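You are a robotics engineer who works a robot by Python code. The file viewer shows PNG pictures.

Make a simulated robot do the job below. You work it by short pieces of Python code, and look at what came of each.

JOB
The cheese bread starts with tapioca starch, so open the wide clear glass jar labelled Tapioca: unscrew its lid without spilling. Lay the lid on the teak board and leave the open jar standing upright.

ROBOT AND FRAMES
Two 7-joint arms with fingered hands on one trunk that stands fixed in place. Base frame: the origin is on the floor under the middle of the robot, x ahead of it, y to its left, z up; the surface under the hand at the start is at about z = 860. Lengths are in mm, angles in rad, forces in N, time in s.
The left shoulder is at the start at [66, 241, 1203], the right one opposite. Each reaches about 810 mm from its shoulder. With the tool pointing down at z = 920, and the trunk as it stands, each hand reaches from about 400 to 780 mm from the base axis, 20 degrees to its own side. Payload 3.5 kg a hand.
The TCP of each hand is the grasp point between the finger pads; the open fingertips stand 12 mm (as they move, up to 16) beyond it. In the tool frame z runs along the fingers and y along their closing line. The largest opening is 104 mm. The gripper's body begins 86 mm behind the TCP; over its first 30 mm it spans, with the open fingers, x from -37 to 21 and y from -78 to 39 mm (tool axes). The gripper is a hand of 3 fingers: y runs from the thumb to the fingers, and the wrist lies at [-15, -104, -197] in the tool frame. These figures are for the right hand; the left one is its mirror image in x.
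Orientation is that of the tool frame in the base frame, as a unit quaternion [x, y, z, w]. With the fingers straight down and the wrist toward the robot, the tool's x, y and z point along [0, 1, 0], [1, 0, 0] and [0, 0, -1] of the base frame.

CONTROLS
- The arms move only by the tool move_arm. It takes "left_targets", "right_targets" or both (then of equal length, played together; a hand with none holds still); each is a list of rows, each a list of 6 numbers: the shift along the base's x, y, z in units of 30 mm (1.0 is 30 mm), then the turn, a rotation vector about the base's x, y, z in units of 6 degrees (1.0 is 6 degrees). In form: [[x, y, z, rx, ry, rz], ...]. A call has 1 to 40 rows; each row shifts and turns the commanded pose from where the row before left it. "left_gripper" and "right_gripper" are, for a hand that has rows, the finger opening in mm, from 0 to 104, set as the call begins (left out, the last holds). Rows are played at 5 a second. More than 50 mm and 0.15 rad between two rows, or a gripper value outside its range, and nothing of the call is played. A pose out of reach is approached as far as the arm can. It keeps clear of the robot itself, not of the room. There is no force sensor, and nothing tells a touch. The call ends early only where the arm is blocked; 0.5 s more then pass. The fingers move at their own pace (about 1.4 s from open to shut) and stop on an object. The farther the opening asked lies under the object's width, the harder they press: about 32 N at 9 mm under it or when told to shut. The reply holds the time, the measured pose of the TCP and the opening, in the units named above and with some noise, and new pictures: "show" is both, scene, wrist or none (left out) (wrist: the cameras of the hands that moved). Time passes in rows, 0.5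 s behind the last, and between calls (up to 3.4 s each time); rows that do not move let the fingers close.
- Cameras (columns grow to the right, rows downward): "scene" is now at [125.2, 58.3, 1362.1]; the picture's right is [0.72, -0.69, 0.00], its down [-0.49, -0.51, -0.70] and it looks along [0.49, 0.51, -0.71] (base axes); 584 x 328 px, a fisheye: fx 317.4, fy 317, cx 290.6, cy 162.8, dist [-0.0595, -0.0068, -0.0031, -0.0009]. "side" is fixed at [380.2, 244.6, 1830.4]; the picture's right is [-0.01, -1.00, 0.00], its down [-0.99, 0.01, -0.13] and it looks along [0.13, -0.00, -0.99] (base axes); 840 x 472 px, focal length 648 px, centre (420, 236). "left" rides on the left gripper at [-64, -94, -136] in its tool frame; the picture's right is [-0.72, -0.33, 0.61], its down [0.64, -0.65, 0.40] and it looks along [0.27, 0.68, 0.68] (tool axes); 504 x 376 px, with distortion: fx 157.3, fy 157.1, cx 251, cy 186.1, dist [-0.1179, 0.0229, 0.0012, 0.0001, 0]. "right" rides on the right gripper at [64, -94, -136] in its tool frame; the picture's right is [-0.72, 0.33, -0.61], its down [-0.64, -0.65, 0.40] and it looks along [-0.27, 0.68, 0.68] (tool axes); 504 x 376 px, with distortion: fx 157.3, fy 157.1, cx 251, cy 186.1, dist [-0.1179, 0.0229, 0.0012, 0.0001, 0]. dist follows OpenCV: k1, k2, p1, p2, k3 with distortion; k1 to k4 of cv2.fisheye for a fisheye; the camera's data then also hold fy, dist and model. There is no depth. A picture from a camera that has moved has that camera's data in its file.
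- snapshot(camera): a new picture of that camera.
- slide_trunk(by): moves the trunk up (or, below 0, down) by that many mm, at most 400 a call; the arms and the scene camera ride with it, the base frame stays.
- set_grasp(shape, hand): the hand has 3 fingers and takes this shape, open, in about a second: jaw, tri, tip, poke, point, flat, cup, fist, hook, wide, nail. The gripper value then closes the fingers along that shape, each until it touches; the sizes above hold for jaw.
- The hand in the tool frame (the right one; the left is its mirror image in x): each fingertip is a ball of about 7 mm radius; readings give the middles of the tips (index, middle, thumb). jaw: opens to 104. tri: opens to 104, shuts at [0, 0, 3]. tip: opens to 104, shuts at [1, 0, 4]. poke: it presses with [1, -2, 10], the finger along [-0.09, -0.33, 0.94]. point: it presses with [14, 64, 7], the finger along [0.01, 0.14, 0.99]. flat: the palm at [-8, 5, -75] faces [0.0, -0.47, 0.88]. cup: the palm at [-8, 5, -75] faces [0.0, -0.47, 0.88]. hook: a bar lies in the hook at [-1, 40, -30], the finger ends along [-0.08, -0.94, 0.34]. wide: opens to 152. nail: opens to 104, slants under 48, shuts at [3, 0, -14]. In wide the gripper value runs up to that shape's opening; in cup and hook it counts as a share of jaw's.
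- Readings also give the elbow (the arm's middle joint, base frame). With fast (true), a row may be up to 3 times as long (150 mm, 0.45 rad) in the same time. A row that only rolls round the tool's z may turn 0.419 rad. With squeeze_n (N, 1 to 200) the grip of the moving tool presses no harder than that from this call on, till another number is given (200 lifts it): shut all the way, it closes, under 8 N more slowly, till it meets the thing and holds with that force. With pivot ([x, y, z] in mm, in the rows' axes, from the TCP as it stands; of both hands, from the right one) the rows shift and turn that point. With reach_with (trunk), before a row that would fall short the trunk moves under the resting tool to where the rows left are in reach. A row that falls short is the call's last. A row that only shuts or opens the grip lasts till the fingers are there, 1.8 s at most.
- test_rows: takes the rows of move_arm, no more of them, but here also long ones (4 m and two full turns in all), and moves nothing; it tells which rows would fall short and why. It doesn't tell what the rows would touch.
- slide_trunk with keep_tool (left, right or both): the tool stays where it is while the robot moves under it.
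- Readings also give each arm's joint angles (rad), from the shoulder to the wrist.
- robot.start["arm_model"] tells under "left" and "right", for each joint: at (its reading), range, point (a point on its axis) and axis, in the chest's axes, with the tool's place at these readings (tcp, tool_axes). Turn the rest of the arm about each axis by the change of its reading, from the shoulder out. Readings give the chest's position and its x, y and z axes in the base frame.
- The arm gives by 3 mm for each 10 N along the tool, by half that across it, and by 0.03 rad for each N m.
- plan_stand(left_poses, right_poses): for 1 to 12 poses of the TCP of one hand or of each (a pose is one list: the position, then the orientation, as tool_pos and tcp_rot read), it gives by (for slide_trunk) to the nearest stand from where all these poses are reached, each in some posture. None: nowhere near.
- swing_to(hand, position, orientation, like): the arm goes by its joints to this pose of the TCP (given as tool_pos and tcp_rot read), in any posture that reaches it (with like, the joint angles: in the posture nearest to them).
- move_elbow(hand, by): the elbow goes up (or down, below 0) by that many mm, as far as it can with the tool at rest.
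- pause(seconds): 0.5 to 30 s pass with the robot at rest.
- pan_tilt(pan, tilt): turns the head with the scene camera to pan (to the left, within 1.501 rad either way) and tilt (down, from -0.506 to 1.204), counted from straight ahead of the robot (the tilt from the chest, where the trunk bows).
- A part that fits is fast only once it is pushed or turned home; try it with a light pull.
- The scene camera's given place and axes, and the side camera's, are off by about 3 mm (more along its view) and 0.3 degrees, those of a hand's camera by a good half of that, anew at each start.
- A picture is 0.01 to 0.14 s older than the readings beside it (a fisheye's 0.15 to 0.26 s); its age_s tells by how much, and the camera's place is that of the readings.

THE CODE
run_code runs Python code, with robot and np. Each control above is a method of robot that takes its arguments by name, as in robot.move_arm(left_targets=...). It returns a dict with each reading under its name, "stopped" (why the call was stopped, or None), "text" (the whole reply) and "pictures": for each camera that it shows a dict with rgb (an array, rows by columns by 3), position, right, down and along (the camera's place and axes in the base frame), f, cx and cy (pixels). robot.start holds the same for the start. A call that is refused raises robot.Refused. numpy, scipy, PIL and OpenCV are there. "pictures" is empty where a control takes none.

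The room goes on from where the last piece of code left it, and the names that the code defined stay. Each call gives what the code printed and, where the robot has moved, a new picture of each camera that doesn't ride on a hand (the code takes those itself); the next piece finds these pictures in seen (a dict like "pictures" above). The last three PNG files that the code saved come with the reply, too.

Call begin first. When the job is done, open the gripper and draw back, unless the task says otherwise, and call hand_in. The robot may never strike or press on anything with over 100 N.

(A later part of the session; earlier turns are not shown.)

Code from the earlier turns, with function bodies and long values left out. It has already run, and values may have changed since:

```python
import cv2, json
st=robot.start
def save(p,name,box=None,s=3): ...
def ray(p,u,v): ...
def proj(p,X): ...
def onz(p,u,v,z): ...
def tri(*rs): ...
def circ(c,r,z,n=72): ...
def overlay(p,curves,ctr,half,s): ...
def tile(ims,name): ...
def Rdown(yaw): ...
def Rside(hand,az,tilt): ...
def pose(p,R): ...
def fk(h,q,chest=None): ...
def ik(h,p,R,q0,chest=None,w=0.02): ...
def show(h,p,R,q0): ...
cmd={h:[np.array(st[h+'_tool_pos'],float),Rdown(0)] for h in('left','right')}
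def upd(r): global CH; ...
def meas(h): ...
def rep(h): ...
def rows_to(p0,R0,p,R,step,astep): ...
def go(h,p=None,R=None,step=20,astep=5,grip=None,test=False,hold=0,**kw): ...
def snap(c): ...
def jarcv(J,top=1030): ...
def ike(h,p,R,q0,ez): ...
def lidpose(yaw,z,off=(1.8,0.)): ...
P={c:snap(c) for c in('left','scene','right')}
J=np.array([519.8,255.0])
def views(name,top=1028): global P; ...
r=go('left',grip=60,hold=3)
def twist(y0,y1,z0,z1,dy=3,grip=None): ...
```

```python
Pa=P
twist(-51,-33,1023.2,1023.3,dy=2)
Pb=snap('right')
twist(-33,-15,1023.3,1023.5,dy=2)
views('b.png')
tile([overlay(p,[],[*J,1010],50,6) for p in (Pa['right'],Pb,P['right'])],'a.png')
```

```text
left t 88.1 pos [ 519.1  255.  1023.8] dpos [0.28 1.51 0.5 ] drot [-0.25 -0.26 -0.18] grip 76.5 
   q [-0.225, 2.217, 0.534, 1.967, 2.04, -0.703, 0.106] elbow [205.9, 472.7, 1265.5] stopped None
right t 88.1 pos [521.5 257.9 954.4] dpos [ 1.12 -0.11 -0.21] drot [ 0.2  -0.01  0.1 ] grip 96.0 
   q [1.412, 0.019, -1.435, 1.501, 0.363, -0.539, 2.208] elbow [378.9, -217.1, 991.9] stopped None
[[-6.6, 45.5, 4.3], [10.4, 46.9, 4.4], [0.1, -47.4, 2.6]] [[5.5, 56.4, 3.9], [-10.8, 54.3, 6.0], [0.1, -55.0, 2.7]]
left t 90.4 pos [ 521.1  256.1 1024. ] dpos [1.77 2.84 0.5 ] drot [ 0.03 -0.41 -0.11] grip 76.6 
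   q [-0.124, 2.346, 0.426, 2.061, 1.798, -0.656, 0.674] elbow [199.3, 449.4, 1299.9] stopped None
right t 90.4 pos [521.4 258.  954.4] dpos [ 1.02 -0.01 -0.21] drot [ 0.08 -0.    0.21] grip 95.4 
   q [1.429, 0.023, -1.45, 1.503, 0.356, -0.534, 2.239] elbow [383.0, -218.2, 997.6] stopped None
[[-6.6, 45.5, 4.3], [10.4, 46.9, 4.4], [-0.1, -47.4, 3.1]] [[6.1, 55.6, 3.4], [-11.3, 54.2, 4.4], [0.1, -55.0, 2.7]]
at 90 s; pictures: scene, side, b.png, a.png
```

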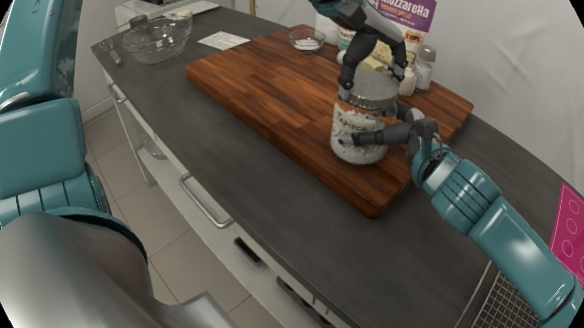

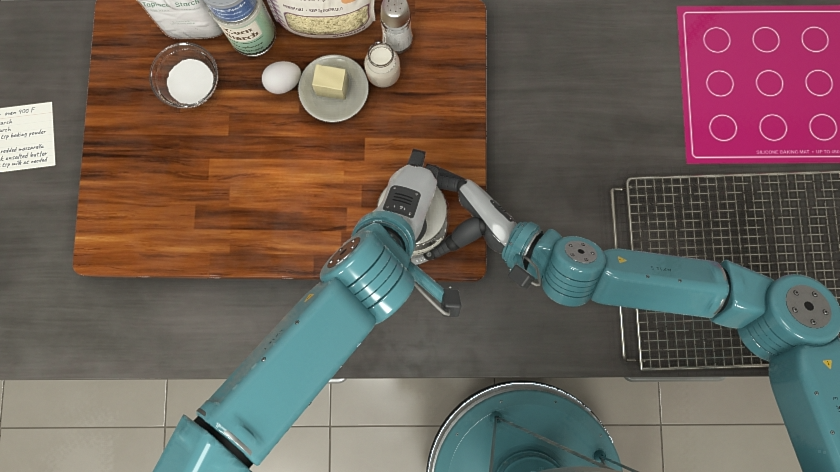

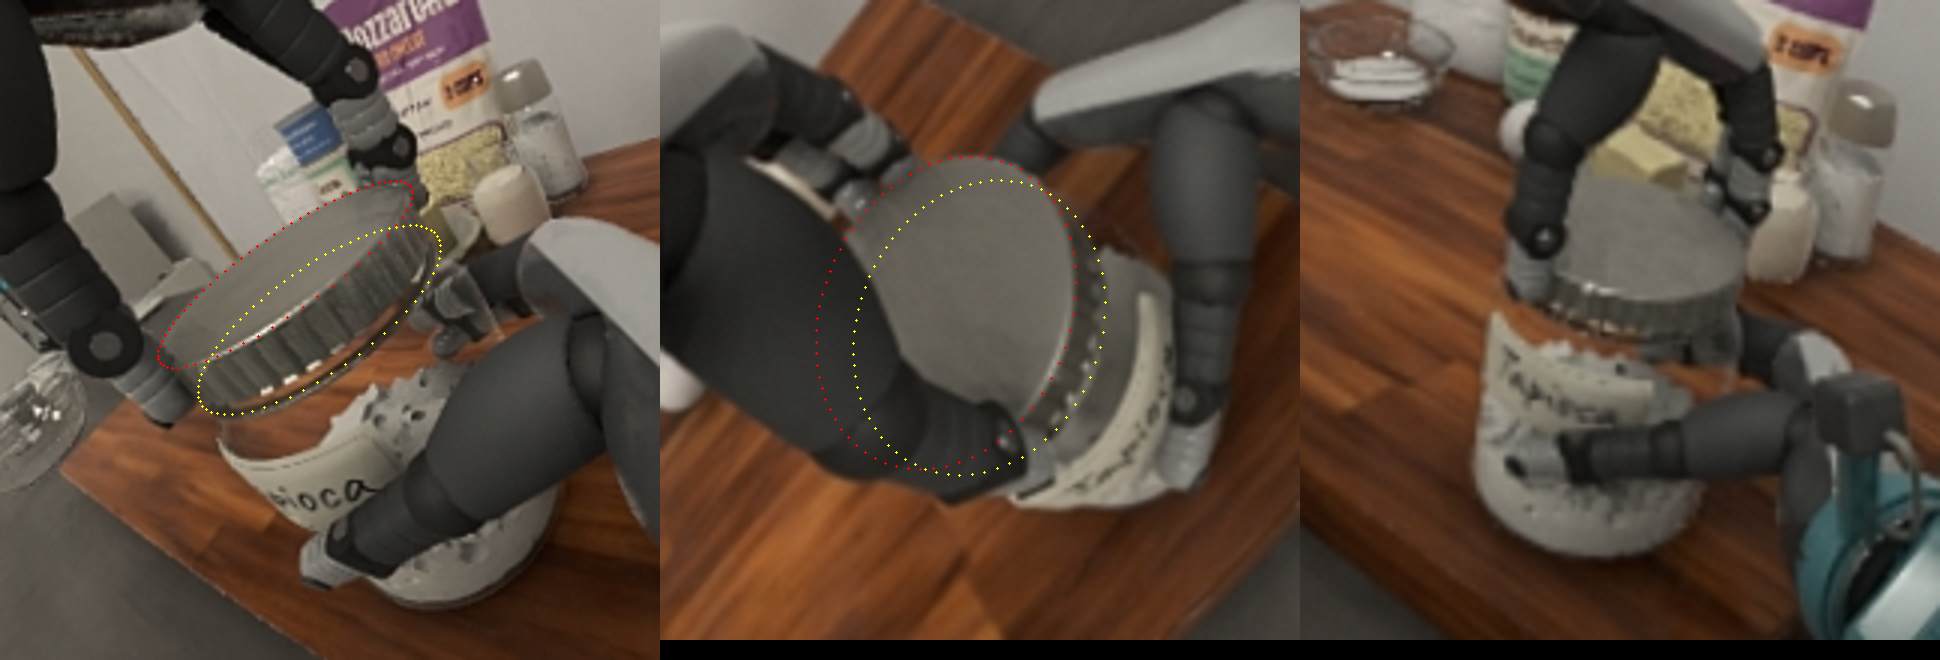

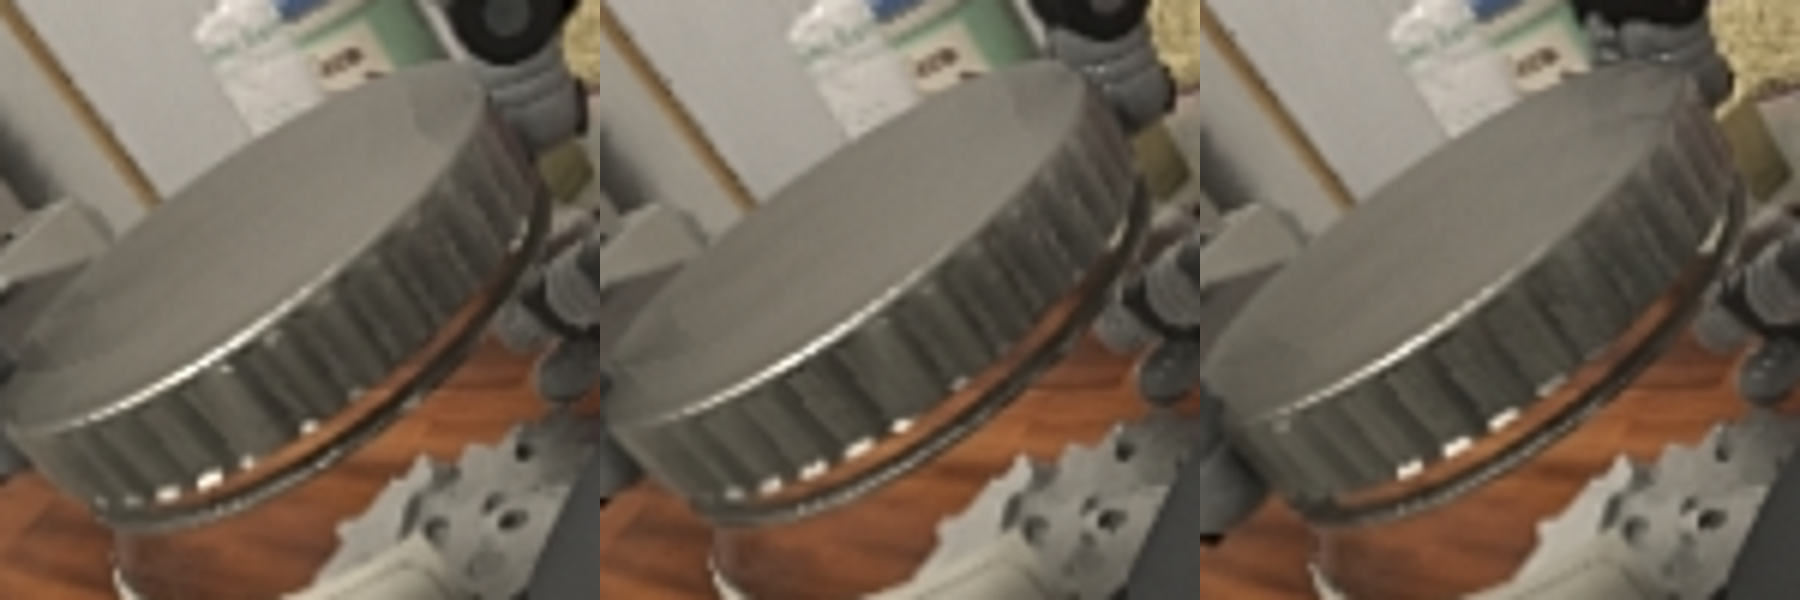

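```python
twist(-15,20,1023.5,1024,dy=3)
views('a.png')
total=95
r=go('left',grip=104,hold=3);print(r['left_fingertips'])
twist(20,-80,1024,1024,dy=5)
views('b.png')
```

```text
left t 93.2 pos [ 521.4  255.8 1024.4] dpos [0.98 2.49 0.4 ] drot [ 0.34 -0.52 -0.21] grip 76.6 
   q [-0.3, 2.391, 0.7, 2.101, 1.487, -1.127, 1.534] elbow [232.7, 431.8, 1295.1] stopped None
right t 93.2 pos [521.1 258.1 954.5] dpos [ 0.72  0.09 -0.11] drot [ 0.08 -0.    0.21] grip 95.4 
   q [1.424, 0.021, -1.45, 1.499, 0.353, -0.532, 2.239] elbow [382.9, -216.8, 996.9] stopped None
[[-6.6, 45.5, 4.3], [10.4, 46.9, 4.4], [1.1, -46.6, 3.6]] [[6.1, 55.6, 3.4], [-11.3, 54.2, 4.4], [0.1, -55.0, 2.7]]
left t 95.1 pos [ 521.1  255.5 1024.1] dpos [0.68 2.19 0.1 ] drot [ 0.31 -0.36 -0.21] grip 101.9 
   q [-0.3, 2.393, 0.7, 2.1, 1.492, -1.127, 1.532] elbow [235.6, 432.7, 1291.9] stopped None
[[-7.1, 59.0, 3.4], [11.0, 58.5, 4.6], [0.6, -59.9, 1.8]]
left t 99.6 pos [ 518.2  255.3 1023.1] dpos [ 0.17  0.61 -0.9 ] drot [-0.21 -0.25 -0.13] grip 101.9 
   q [-0.73, 2.157, 1.084, 1.585, 2.417, -1.204, -0.962] elbow [261.4, 475.7, 1199.1] stopped None
right t 99.6 pos [521.1 258.2 954.5] dpos [ 0.72  0.19 -0.11] drot [0.08 0.09 0.08] grip 95.4 
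   q [1.426, 0.021, -1.45, 1.503, 0.353, -0.538, 2.239] elbow [382.9, -216.8, 996.9] stopped None
[[-7.1, 59.0, 3.4], [11.0, 58.5, 4.6], [0.6, -59.9, 1.8]] [[6.1, 55.6, 3.4], [-11.5, 54.3, 6.0], [0.1, -55.0, 2.7]]
at 100 s; pictures: scene, side, a.png, b.png
```

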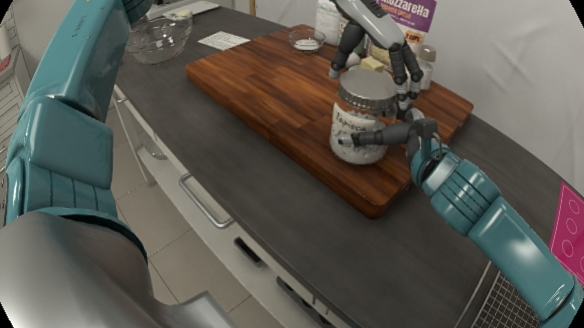

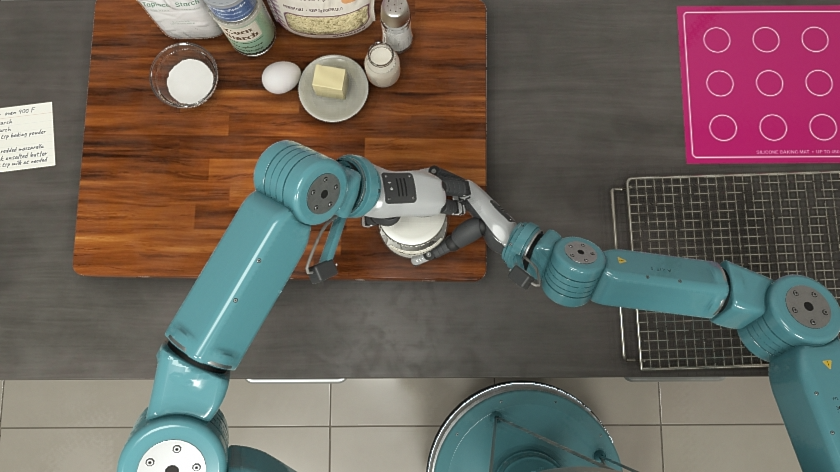

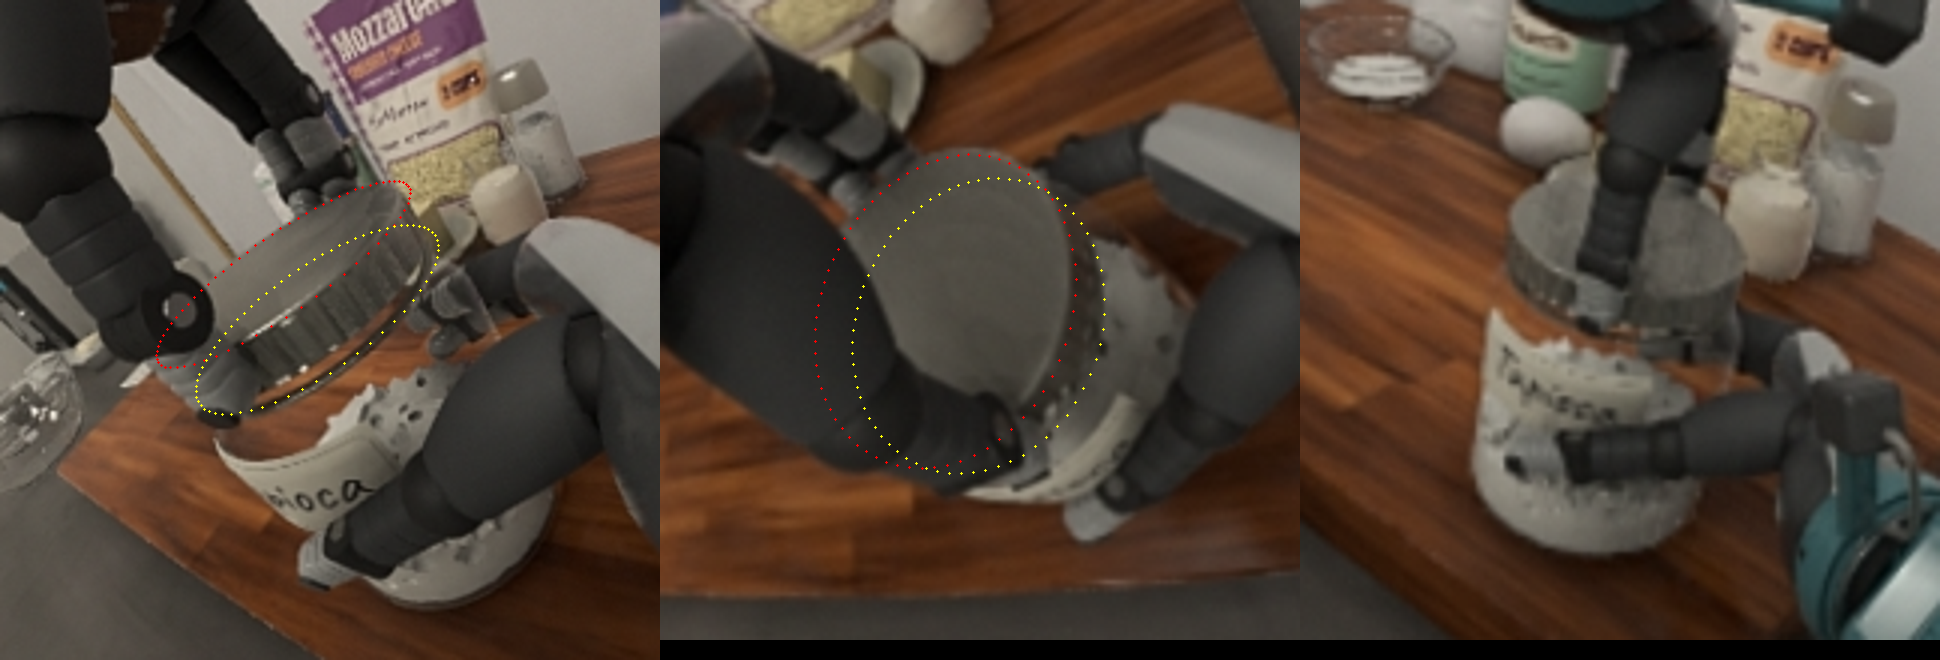

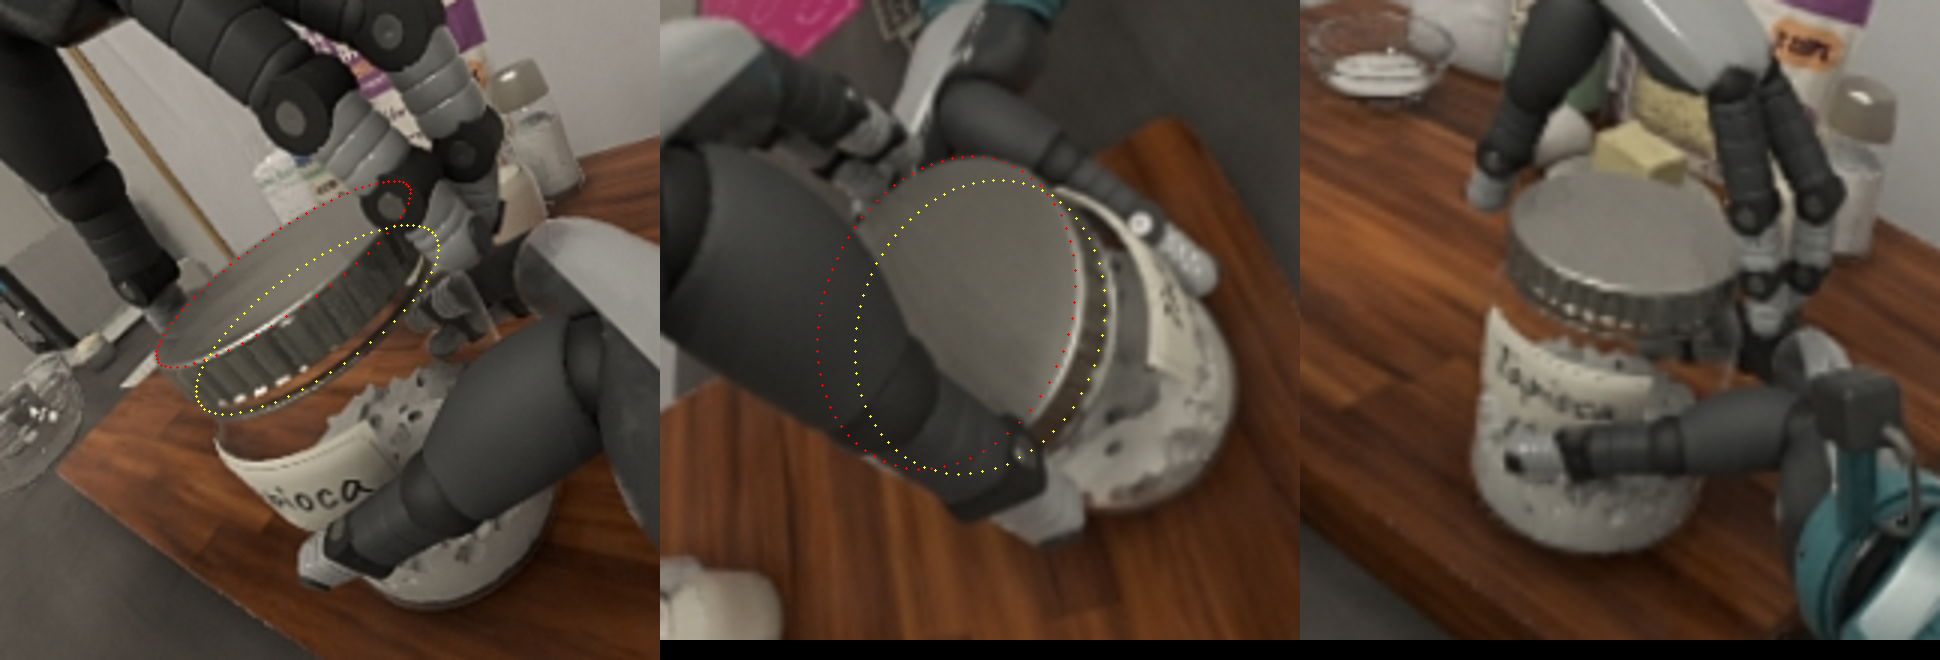

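```python
ims=[overlay(P['right'],jarcv(J,1028)[:2],[*J,1015],50,6)]
z=1024
for k in range(2):
    r=go('left',grip=70,hold=3)
    twist(-80,20,z,z+1.1,dy=3.5);z+=1.1;total+=100
    if k==0:
        r=go('left',grip=104,hold=3)
        twist(20,-80,z,z,dy=5)
    ims.append(overlay(snap('right'),jarcv(J,1028)[:2],[*J,1015],50,6))
tile(ims,'a.png');views('b.png');print(total,z)
```

```text
left t 101.7 pos [ 518.2  257.4 1024.1] dpos [0.17 2.71 0.1 ] drot [-0.21 -0.25 -0.02] grip 78.0 
   q [-0.728, 2.155, 1.082, 1.585, 2.417, -1.204, -0.962] elbow [261.5, 477.9, 1199.4] stopped None
left t 107.9 pos [ 522.4  254.8 1023.8] dpos [ 1.98  1.49 -1.3 ] drot [ 0.24 -0.45 -0.21] grip 77.4 
   q [-0.298, 2.389, 0.703, 2.1, 1.489, -1.131, 1.531] elbow [233.0, 432.4, 1293.4] stopped None
right t 107.9 pos [520.1 258.5 954.4] dpos [-0.28  0.49 -0.21] drot [0.19 0.12 0.19] grip 98.5 
   q [1.426, 0.021, -1.45, 1.501, 0.356, -0.534, 2.239] elbow [383.3, -214.9, 993.5] stopped None
[[-6.1, 46.2, 4.3], [10.7, 47.1, 3.5], [0.8, -47.6, 3.5]] [[6.7, 57.6, 3.3], [-10.9, 52.9, 6.0], [-0.6, -55.2, 2.2]]
left t 109.8 pos [ 521.9  254.6 1023.8] dpos [ 1.48  1.29 -1.3 ] drot [ 0.15 -0.38 -0.21] grip 104.2 
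   q [-0.298, 2.389, 0.705, 2.098, 1.492, -1.131, 1.529] elbow [233.0, 432.4, 1293.4] stopped None
left t 114.3 pos [ 518.7  256.  1023. ] dpos [ 0.67  1.31 -2.1 ] drot [-0.23 -0.02 -0.24] grip 104.2 
   q [-0.733, 2.161, 1.087, 1.578, 2.421, -1.21, -0.967] elbow [264.8, 475.5, 1199.2] stopped None
right t 114.3 pos [520.4 258.5 954.4] dpos [ 0.02  0.49 -0.21] drot [ 0.09 -0.13  0.12] grip 98.3 
   q [1.426, 0.021, -1.449, 1.504, 0.351, -0.539, 2.239] elbow [380.8, -218.5, 997.0] stopped None
[[-5.5, 59.8, 3.1], [10.4, 58.1, 3.6], [0.0, -60.0, 0.5]] [[5.6, 58.8, 3.5], [-10.9, 52.9, 6.0], [0.1, -54.6, 3.2]]
left t 115.9 pos [ 518.   255.8 1022. ] dpos [-0.03  1.11 -3.1 ] drot [-0.22 -0.13 -0.13] grip 85.4 
   q [-0.731, 2.157, 1.086, 1.578, 2.419, -1.211, -0.967] elbow [261.6, 478.3, 1200.3] stopped None
left t 122.1 pos [ 521.2  254.8 1023.9] dpos [ 0.78  1.49 -2.3 ] drot [ 0.06 -0.32 -0.21] grip 86.3 
   q [-0.298, 2.386, 0.709, 2.096, 1.497, -1.134, 1.525] elbow [233.4, 435.3, 1292.7] stopped None
right t 122.1 pos [520.7 257.  954.3] dpos [ 0.32 -1.01 -0.31] drot [ 0.31  0.07 -0.14] grip 96.0 
   q [1.426, 0.023, -1.447, 1.508, 0.354, -0.539, 2.239] elbow [385.3, -221.5, 995.1] stopped None
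[[-6.3, 46.3, 5.4], [12.5, 47.6, 2.8], [-0.4, -46.6, 3.2]] [[5.8, 55.7, 4.2], [-11.0, 53.8, 6.3], [0.1, -54.6, 3.2]]
295 1026.1999999999998
at 122 s; pictures: scene, side, a.png, b.png
```

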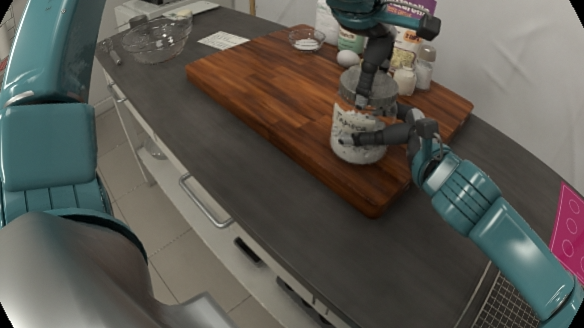

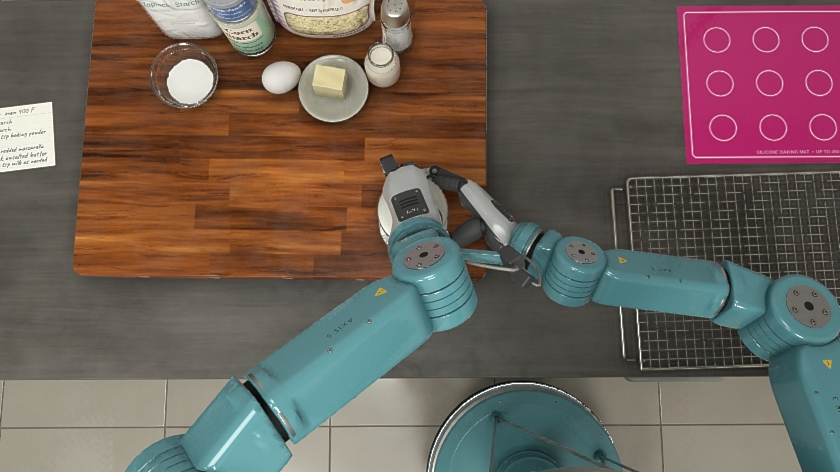

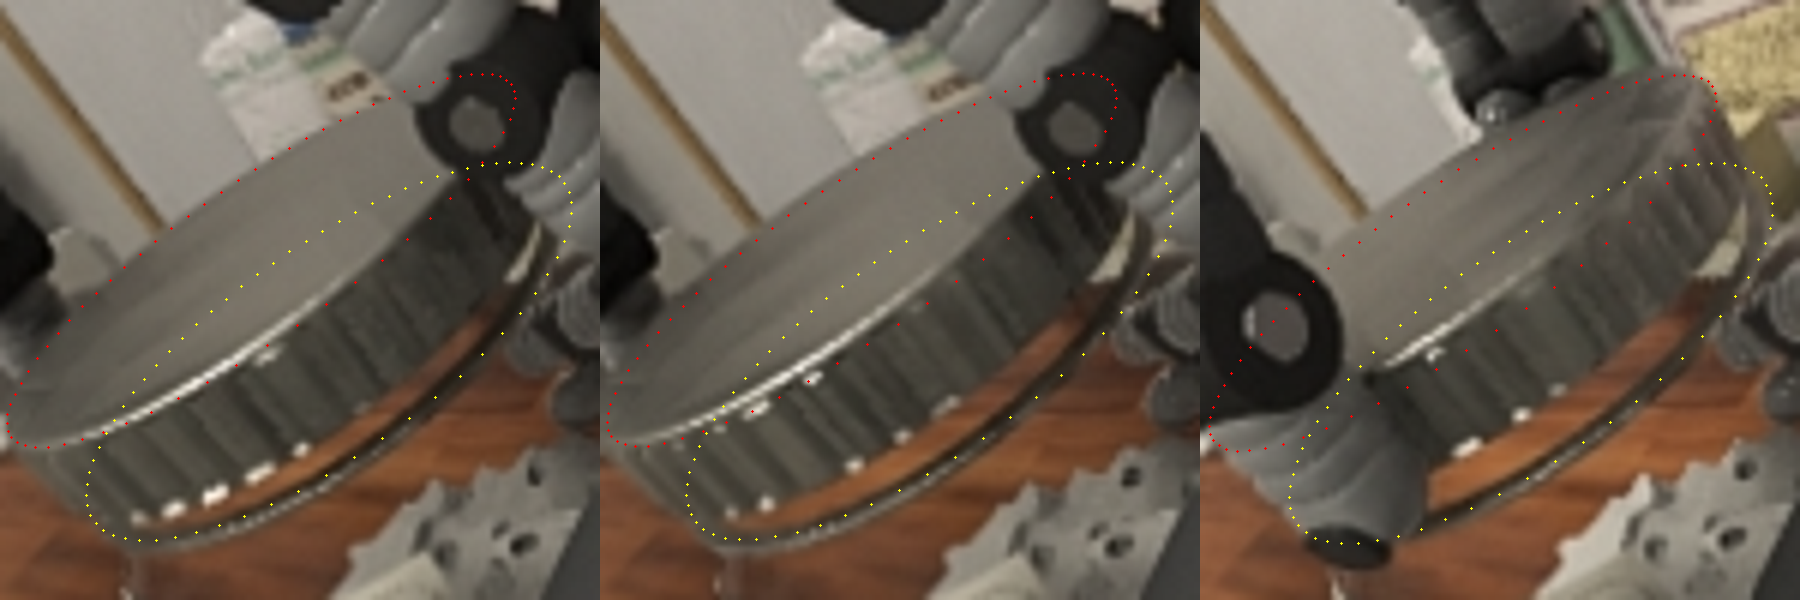

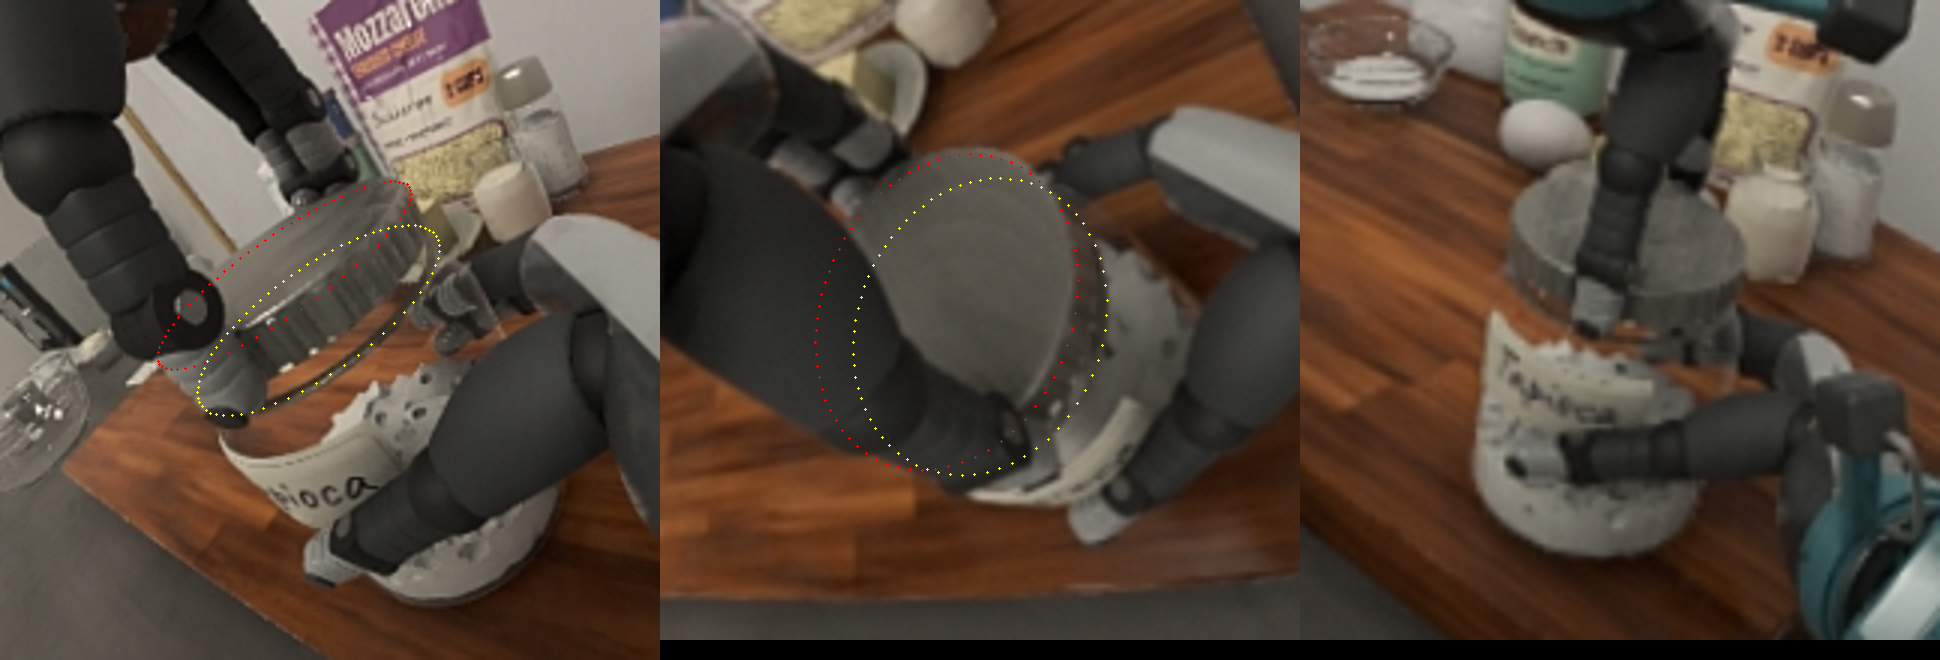

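```python
cmd['left'][0][2]=1024.0
p0=snap('right');s0=snap('scene')
r=go('left',cmd['left'][0]+[0,0,4],step=2);rep('right');print(r['left_fingertips'])
p1=snap('right');s1=snap('scene')
tile([overlay(p,jarcv(J,1028)[:2],[*J,1000],80,5) for p in(p0,p1)],'a.png')
tile([overlay(p,[],[*J,970],64,6) for p in(s0,s1)],'b.png')
```

```text
left t 122.7 pos [ 521.8  255.3 1025.6] dpos [ 1.38  1.99 -2.4 ] drot [ 0.19 -0.13 -0.05] grip 86.7 
   q [-0.291, 2.389, 0.712, 2.094, 1.506, -1.141, 1.52] elbow [232.8, 432.3, 1293.8] stopped None
right t 122.7 pos [520.7 257.2 954.3] dpos [ 0.32 -0.81 -0.31] drot [ 0.14  0.12 -0.1 ] grip 96.0 
   q [1.426, 0.023, -1.447, 1.508, 0.353, -0.541, 2.239] elbow [385.3, -221.5, 995.1] stopped None
[[-6.3, 46.3, 5.4], [12.2, 47.9, 3.9], [0.1, -46.4, 4.4]]
at 123 s; pictures: scene, side, a.png, b.png
```

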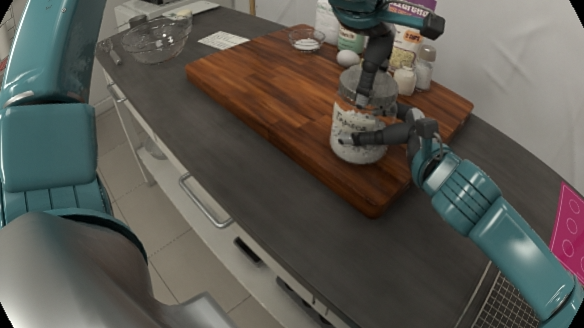

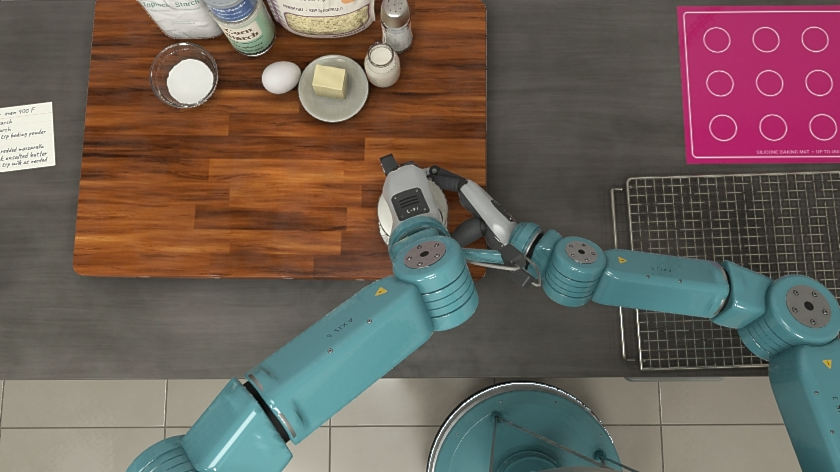

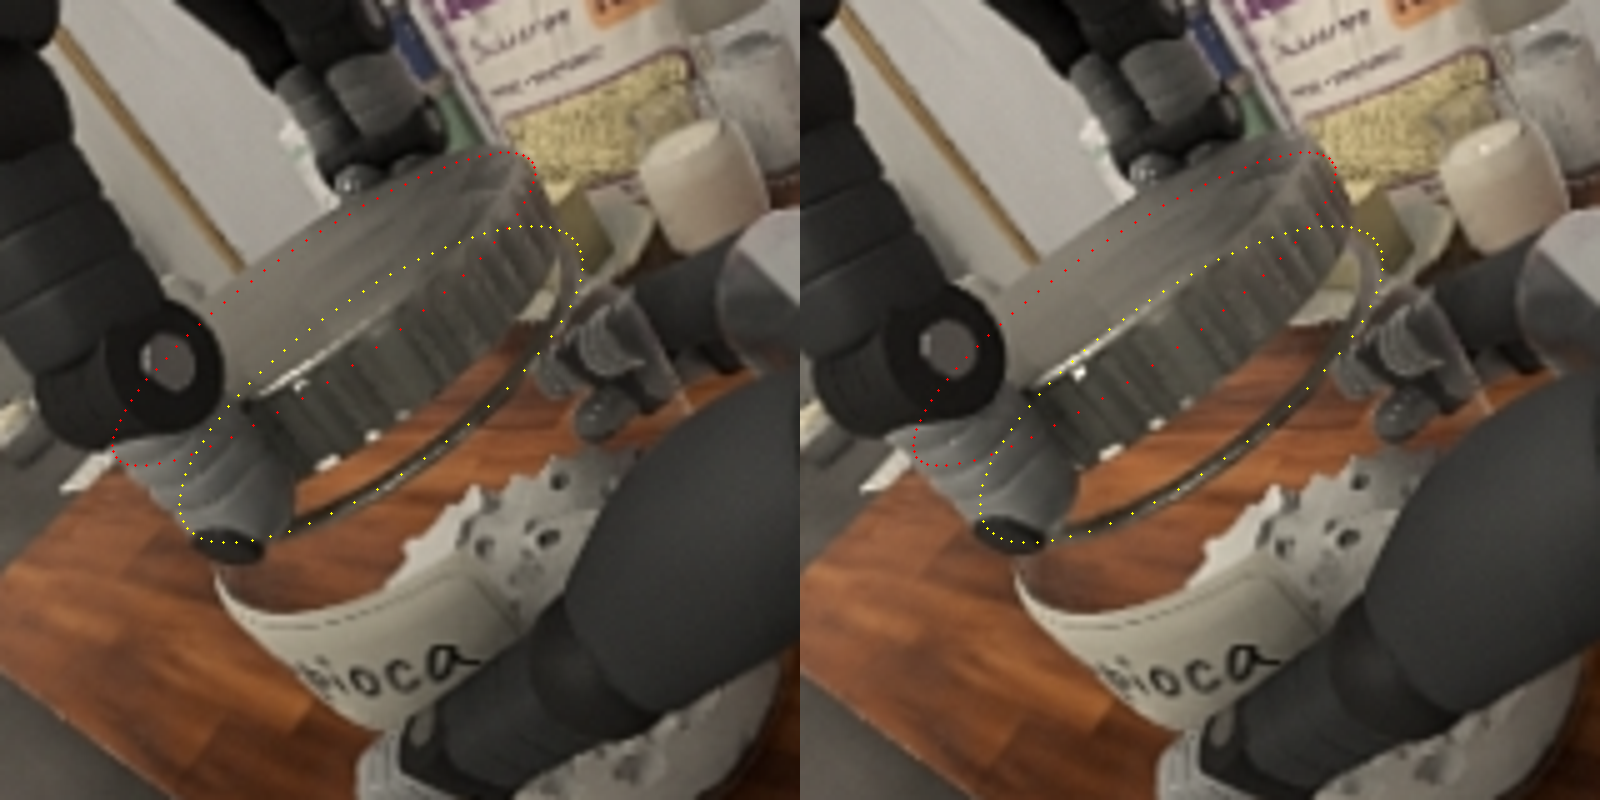

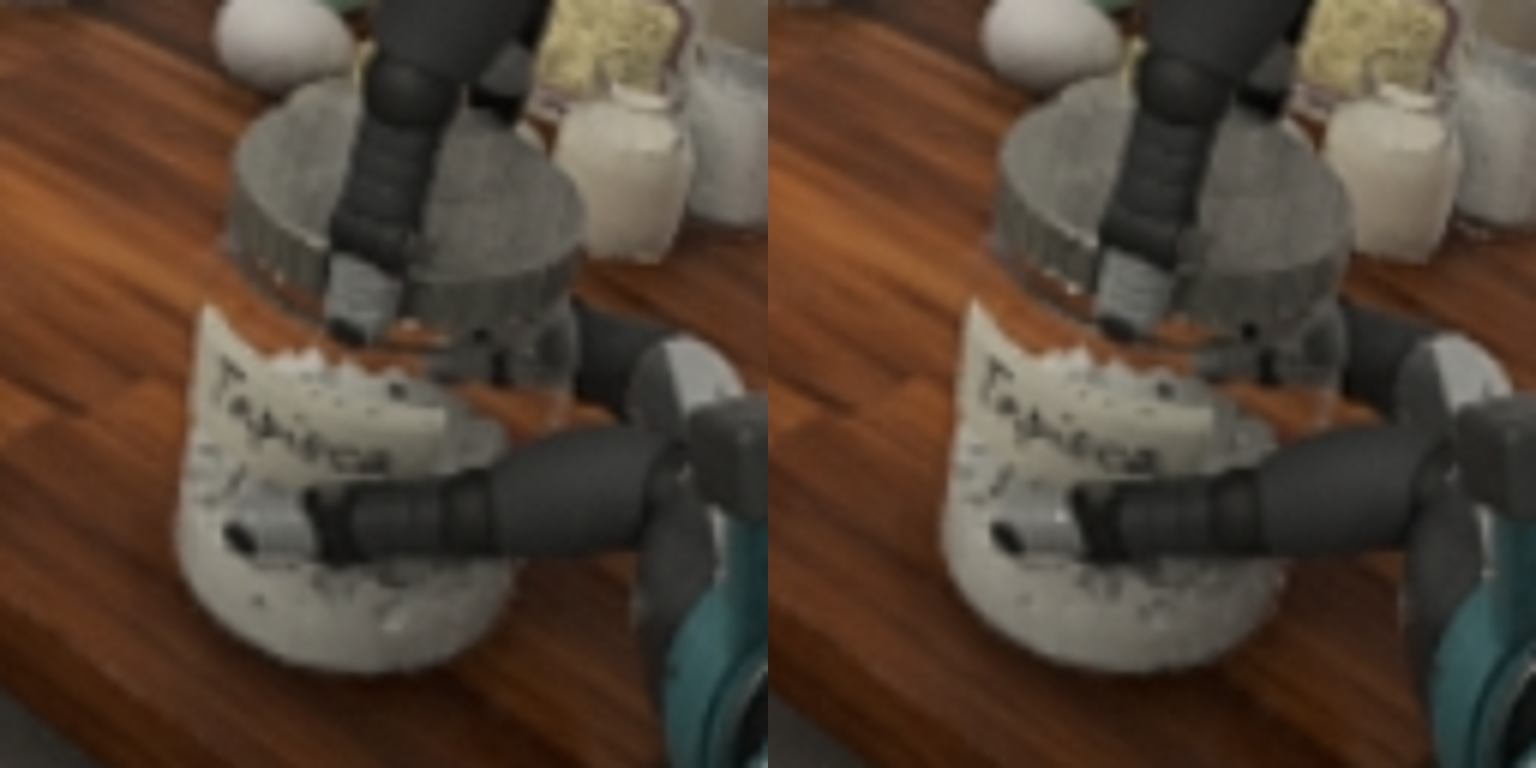

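```python
r=go('left',cmd['left'][0]+[0,0,7],step=2,hold=1);rep('right');print(r['left_fingertips'])
p1=snap('right');s1=snap('scene')
tile([overlay(p1,jarcv(J,1028)[:2],[*J,1000],80,5),overlay(s1,[],[*J,970],64,6)],'a.png')
```

```text
left t 123.9 pos [ 522.   255.2 1035.6] dpos [1.58 1.89 0.6 ] drot [ 0.06 -0.32 -0.05] grip 86.7 
   q [-0.279, 2.389, 0.721, 2.08, 1.531, -1.148, 1.499] elbow [231.0, 433.4, 1288.7] stopped None
right t 123.9 pos [520.7 257.6 954.5] dpos [ 0.32 -0.41 -0.11] drot [ 0.19  0.08 -0.03] grip 96.0 
   q [1.428, 0.021, -1.447, 1.504, 0.354, -0.539, 2.238] elbow [384.0, -219.5, 994.4] stopped None
[[-7.0, 46.7, 5.1], [12.2, 47.9, 3.9], [0.1, -46.4, 4.4]]
at 124 s; pictures: scene, side, a.png
```

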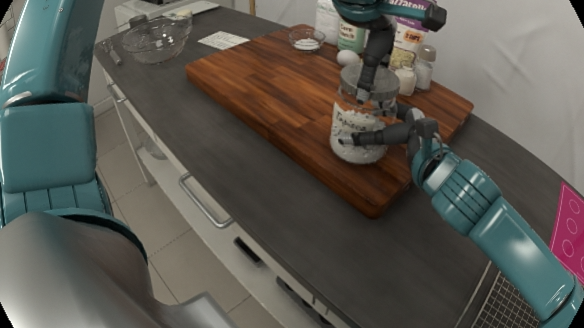

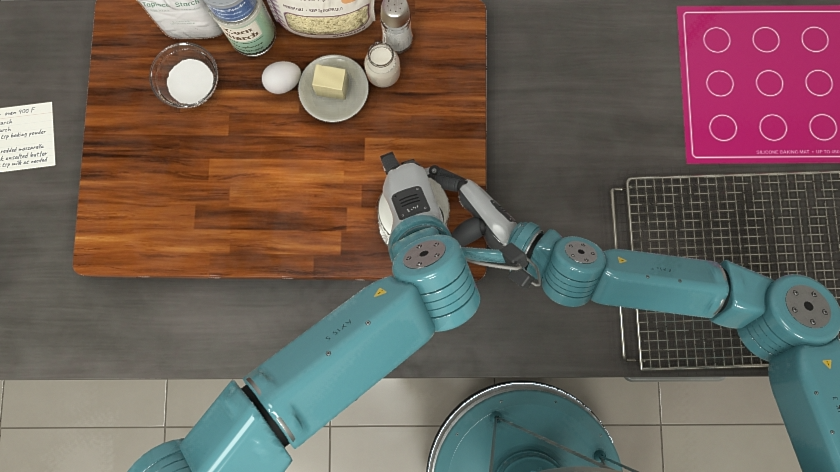

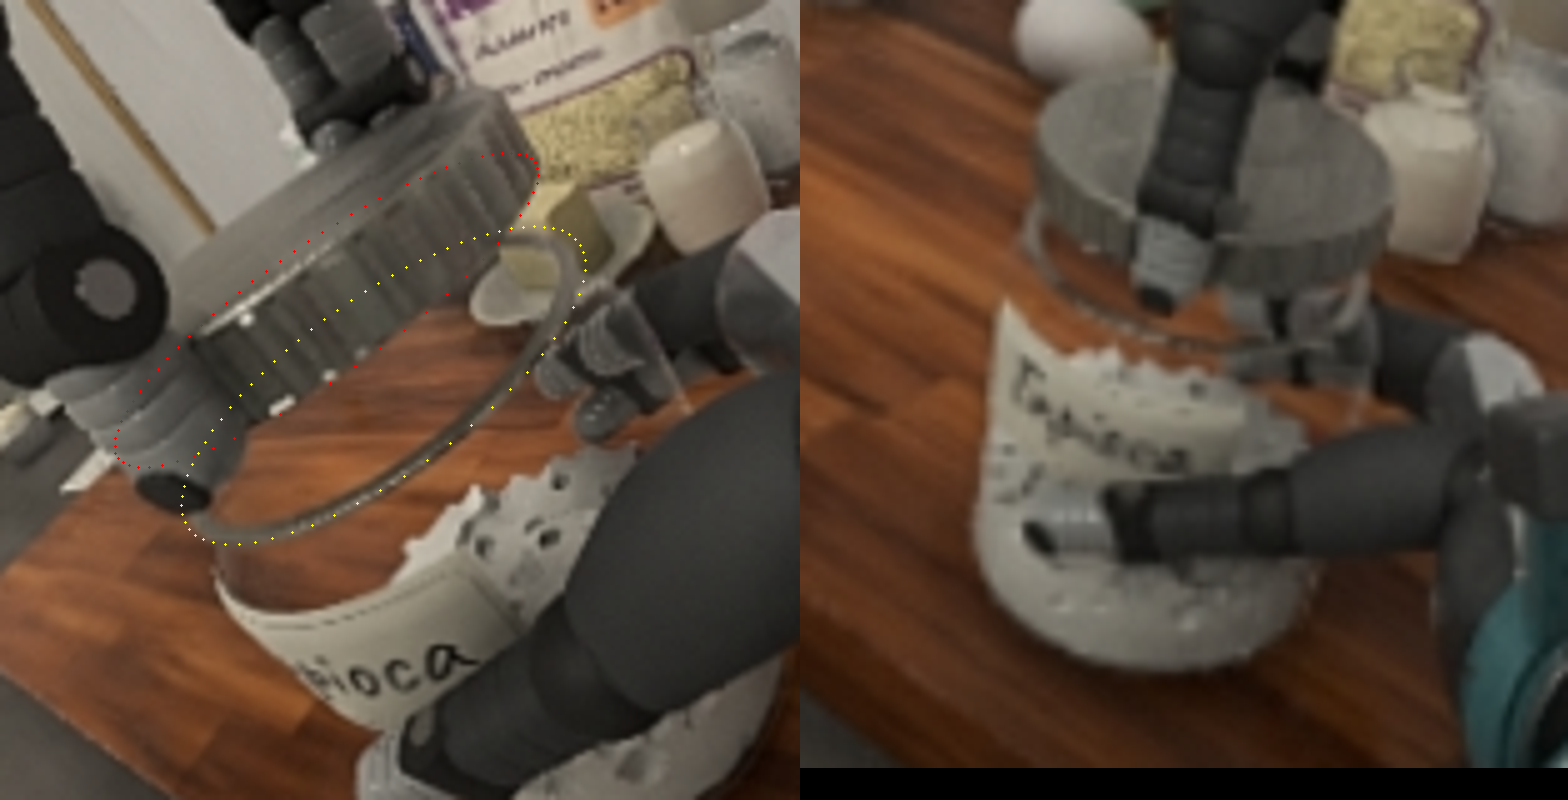

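```python
go('left',cmd['left'][0]+[0,0,45],step=6)
print(go('left',[555,590,1060],Rdown(10),step=14,test=True))
go('left',[535,420,1075],Rdown(12),step=14)
A1=snap('left')
r=go('left',[555,590,1020],Rdown(10),step=14);print(r['left_fingertips'])
A2=snap('left');S2=snap('scene');D2=snap('side')
save(A2,'a.png',None,3)
```

```text
left t 125.9 pos [ 520.9  254.9 1079. ] dpos [ 0.48  1.59 -1.  ] drot [ 0.15 -0.38 -0.05] grip 86.6 
   q [-0.232, 2.395, 0.784, 1.993, 1.642, -1.225, 1.382] elbow [219.9, 430.8, 1304.9] stopped None
every row is in reach
left fingertips at the last pose, as now bent (base frame): [[604.0, 594.0, 1054.0], [602.0, 611.0, 1055.0], [510.0, 583.0, 1055.0]]
left t 128.8 pos [ 536.9  422.  1073.4] dpos [ 1.9  2.  -1.6] drot [-0.23 -0.11 -0.07] grip 86.6 
   q [-0.145, 1.995, 0.632, 1.772, 1.606, -1.185, 0.7] elbow [172.7, 511.7, 1221.3] stopped None
left t 131.9 pos [ 554.   592.  1020.8] dpos [-1.   2.   0.8] drot [-0.05 -0.41  0.3 ] grip 86.6 
   q [-0.34, 1.89, 0.604, 1.241, 1.796, -1.019, 0.047] elbow [176.7, 522.4, 1182.5] stopped None
[[-6.7, 46.9, 4.4], [11.7, 47.6, 3.9], [1.3, -46.3, 4.0]]
at 132 s; pictures: scene, side, a.png
```

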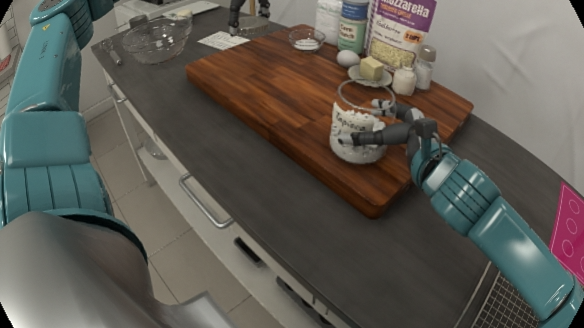

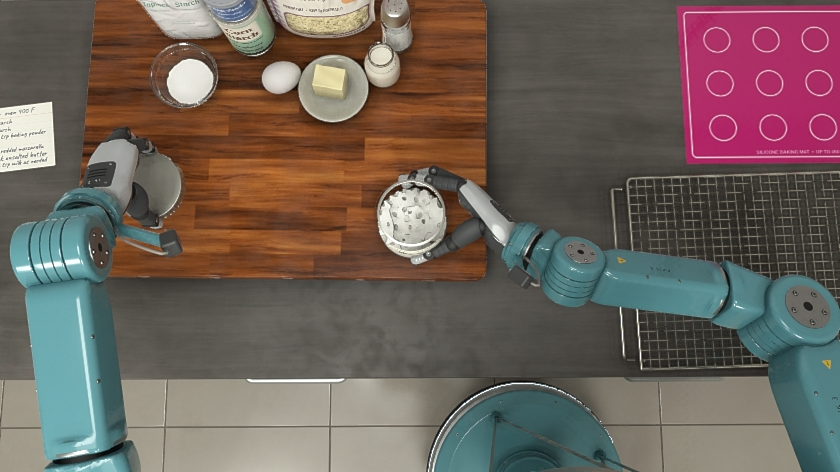

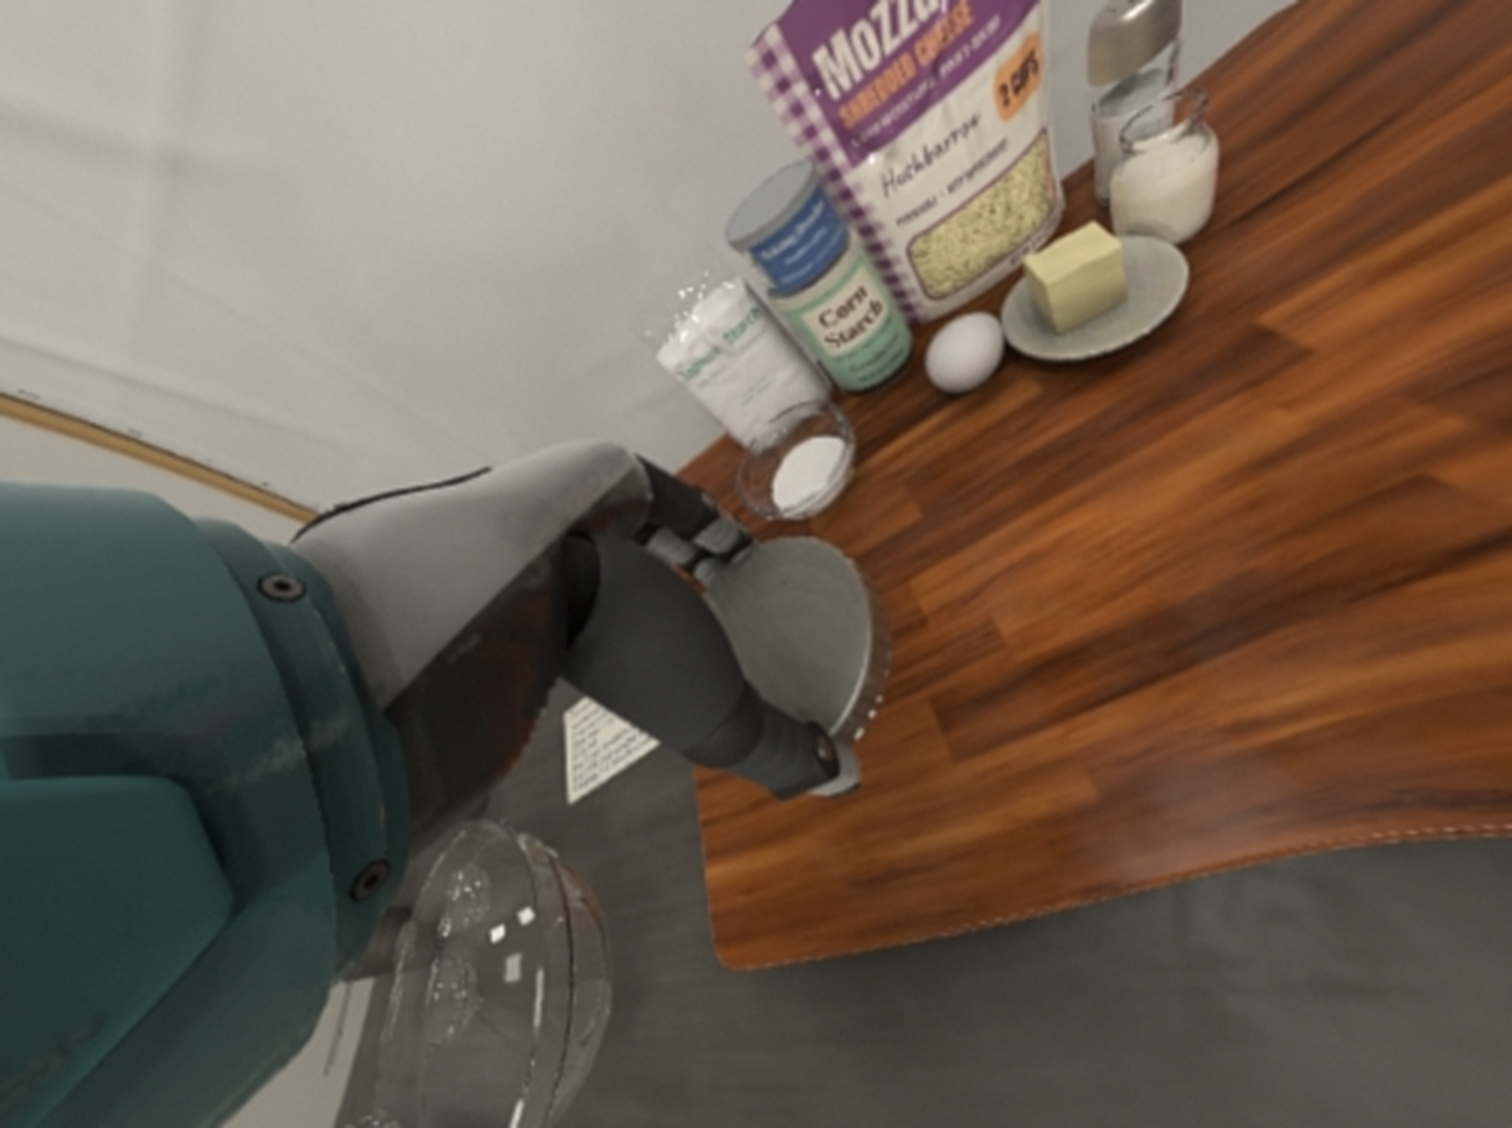

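```python
def ortho(p,z,xr,yr,res=1.):
    xs=np.arange(*xr,res);ys=np.arange(*yr,res);X,Y=np.meshgrid(xs,ys,indexing='ij')
    uv=proj(p,np.stack([X.ravel(),Y.ravel(),np.full(X.size,z)],1)).astype(np.float32)
    g=cv2.cvtColor(p['rgb'],cv2.COLOR_RGB2GRAY).astype(np.float32)
    o=cv2.remap(g,uv[:,0].reshape(X.shape),uv[:,1].reshape(X.shape),cv2.INTER_LINEAR)
    return cv2.GaussianBlur(o,(0,0),1.5)-cv2.GaussianBlur(o,(0,0),10)
def sweep(a,b,xr,yr):
    zs_=np.arange(888,915,1.);c=[np.corrcoef(ortho(a,z,xr,yr).ravel(),ortho(b,z,xr,yr).ravel())[0,1] for z in zs_]
    return zs_[np.argmax(c)],round(max(c),2)
L0=st['pictures']['left']
for n,a,b,xr,yr in(('A2-A1',A2,A1,(470,640),(340,400)),('A2-side',A2,D2,(470,640),(350,520)),('A2-scene',A2,S2,(470,620),(400,520)),('A2-L0',A2,L0,(470,640),(320,380)),('A2-R0',A2,st['pictures']['right'],(470,640),(320,360)),('side-scene',D2,S2,(470,620),(400,560))):
    print(n,sweep(a,b,xr,yr))
```

```text
A2-A1 (np.float64(888.0), np.float64(0.4))
A2-side (np.float64(907.0), np.float64(0.61))
A2-scene (np.float64(901.0), np.float64(0.88))
A2-L0 (np.float64(901.0), np.float64(0.39))
A2-R0 (np.float64(902.0), np.float64(0.38))
side-scene (np.float64(903.0), np.float64(0.87))
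at 132 s; pictures: none, as the robot has not moved
```

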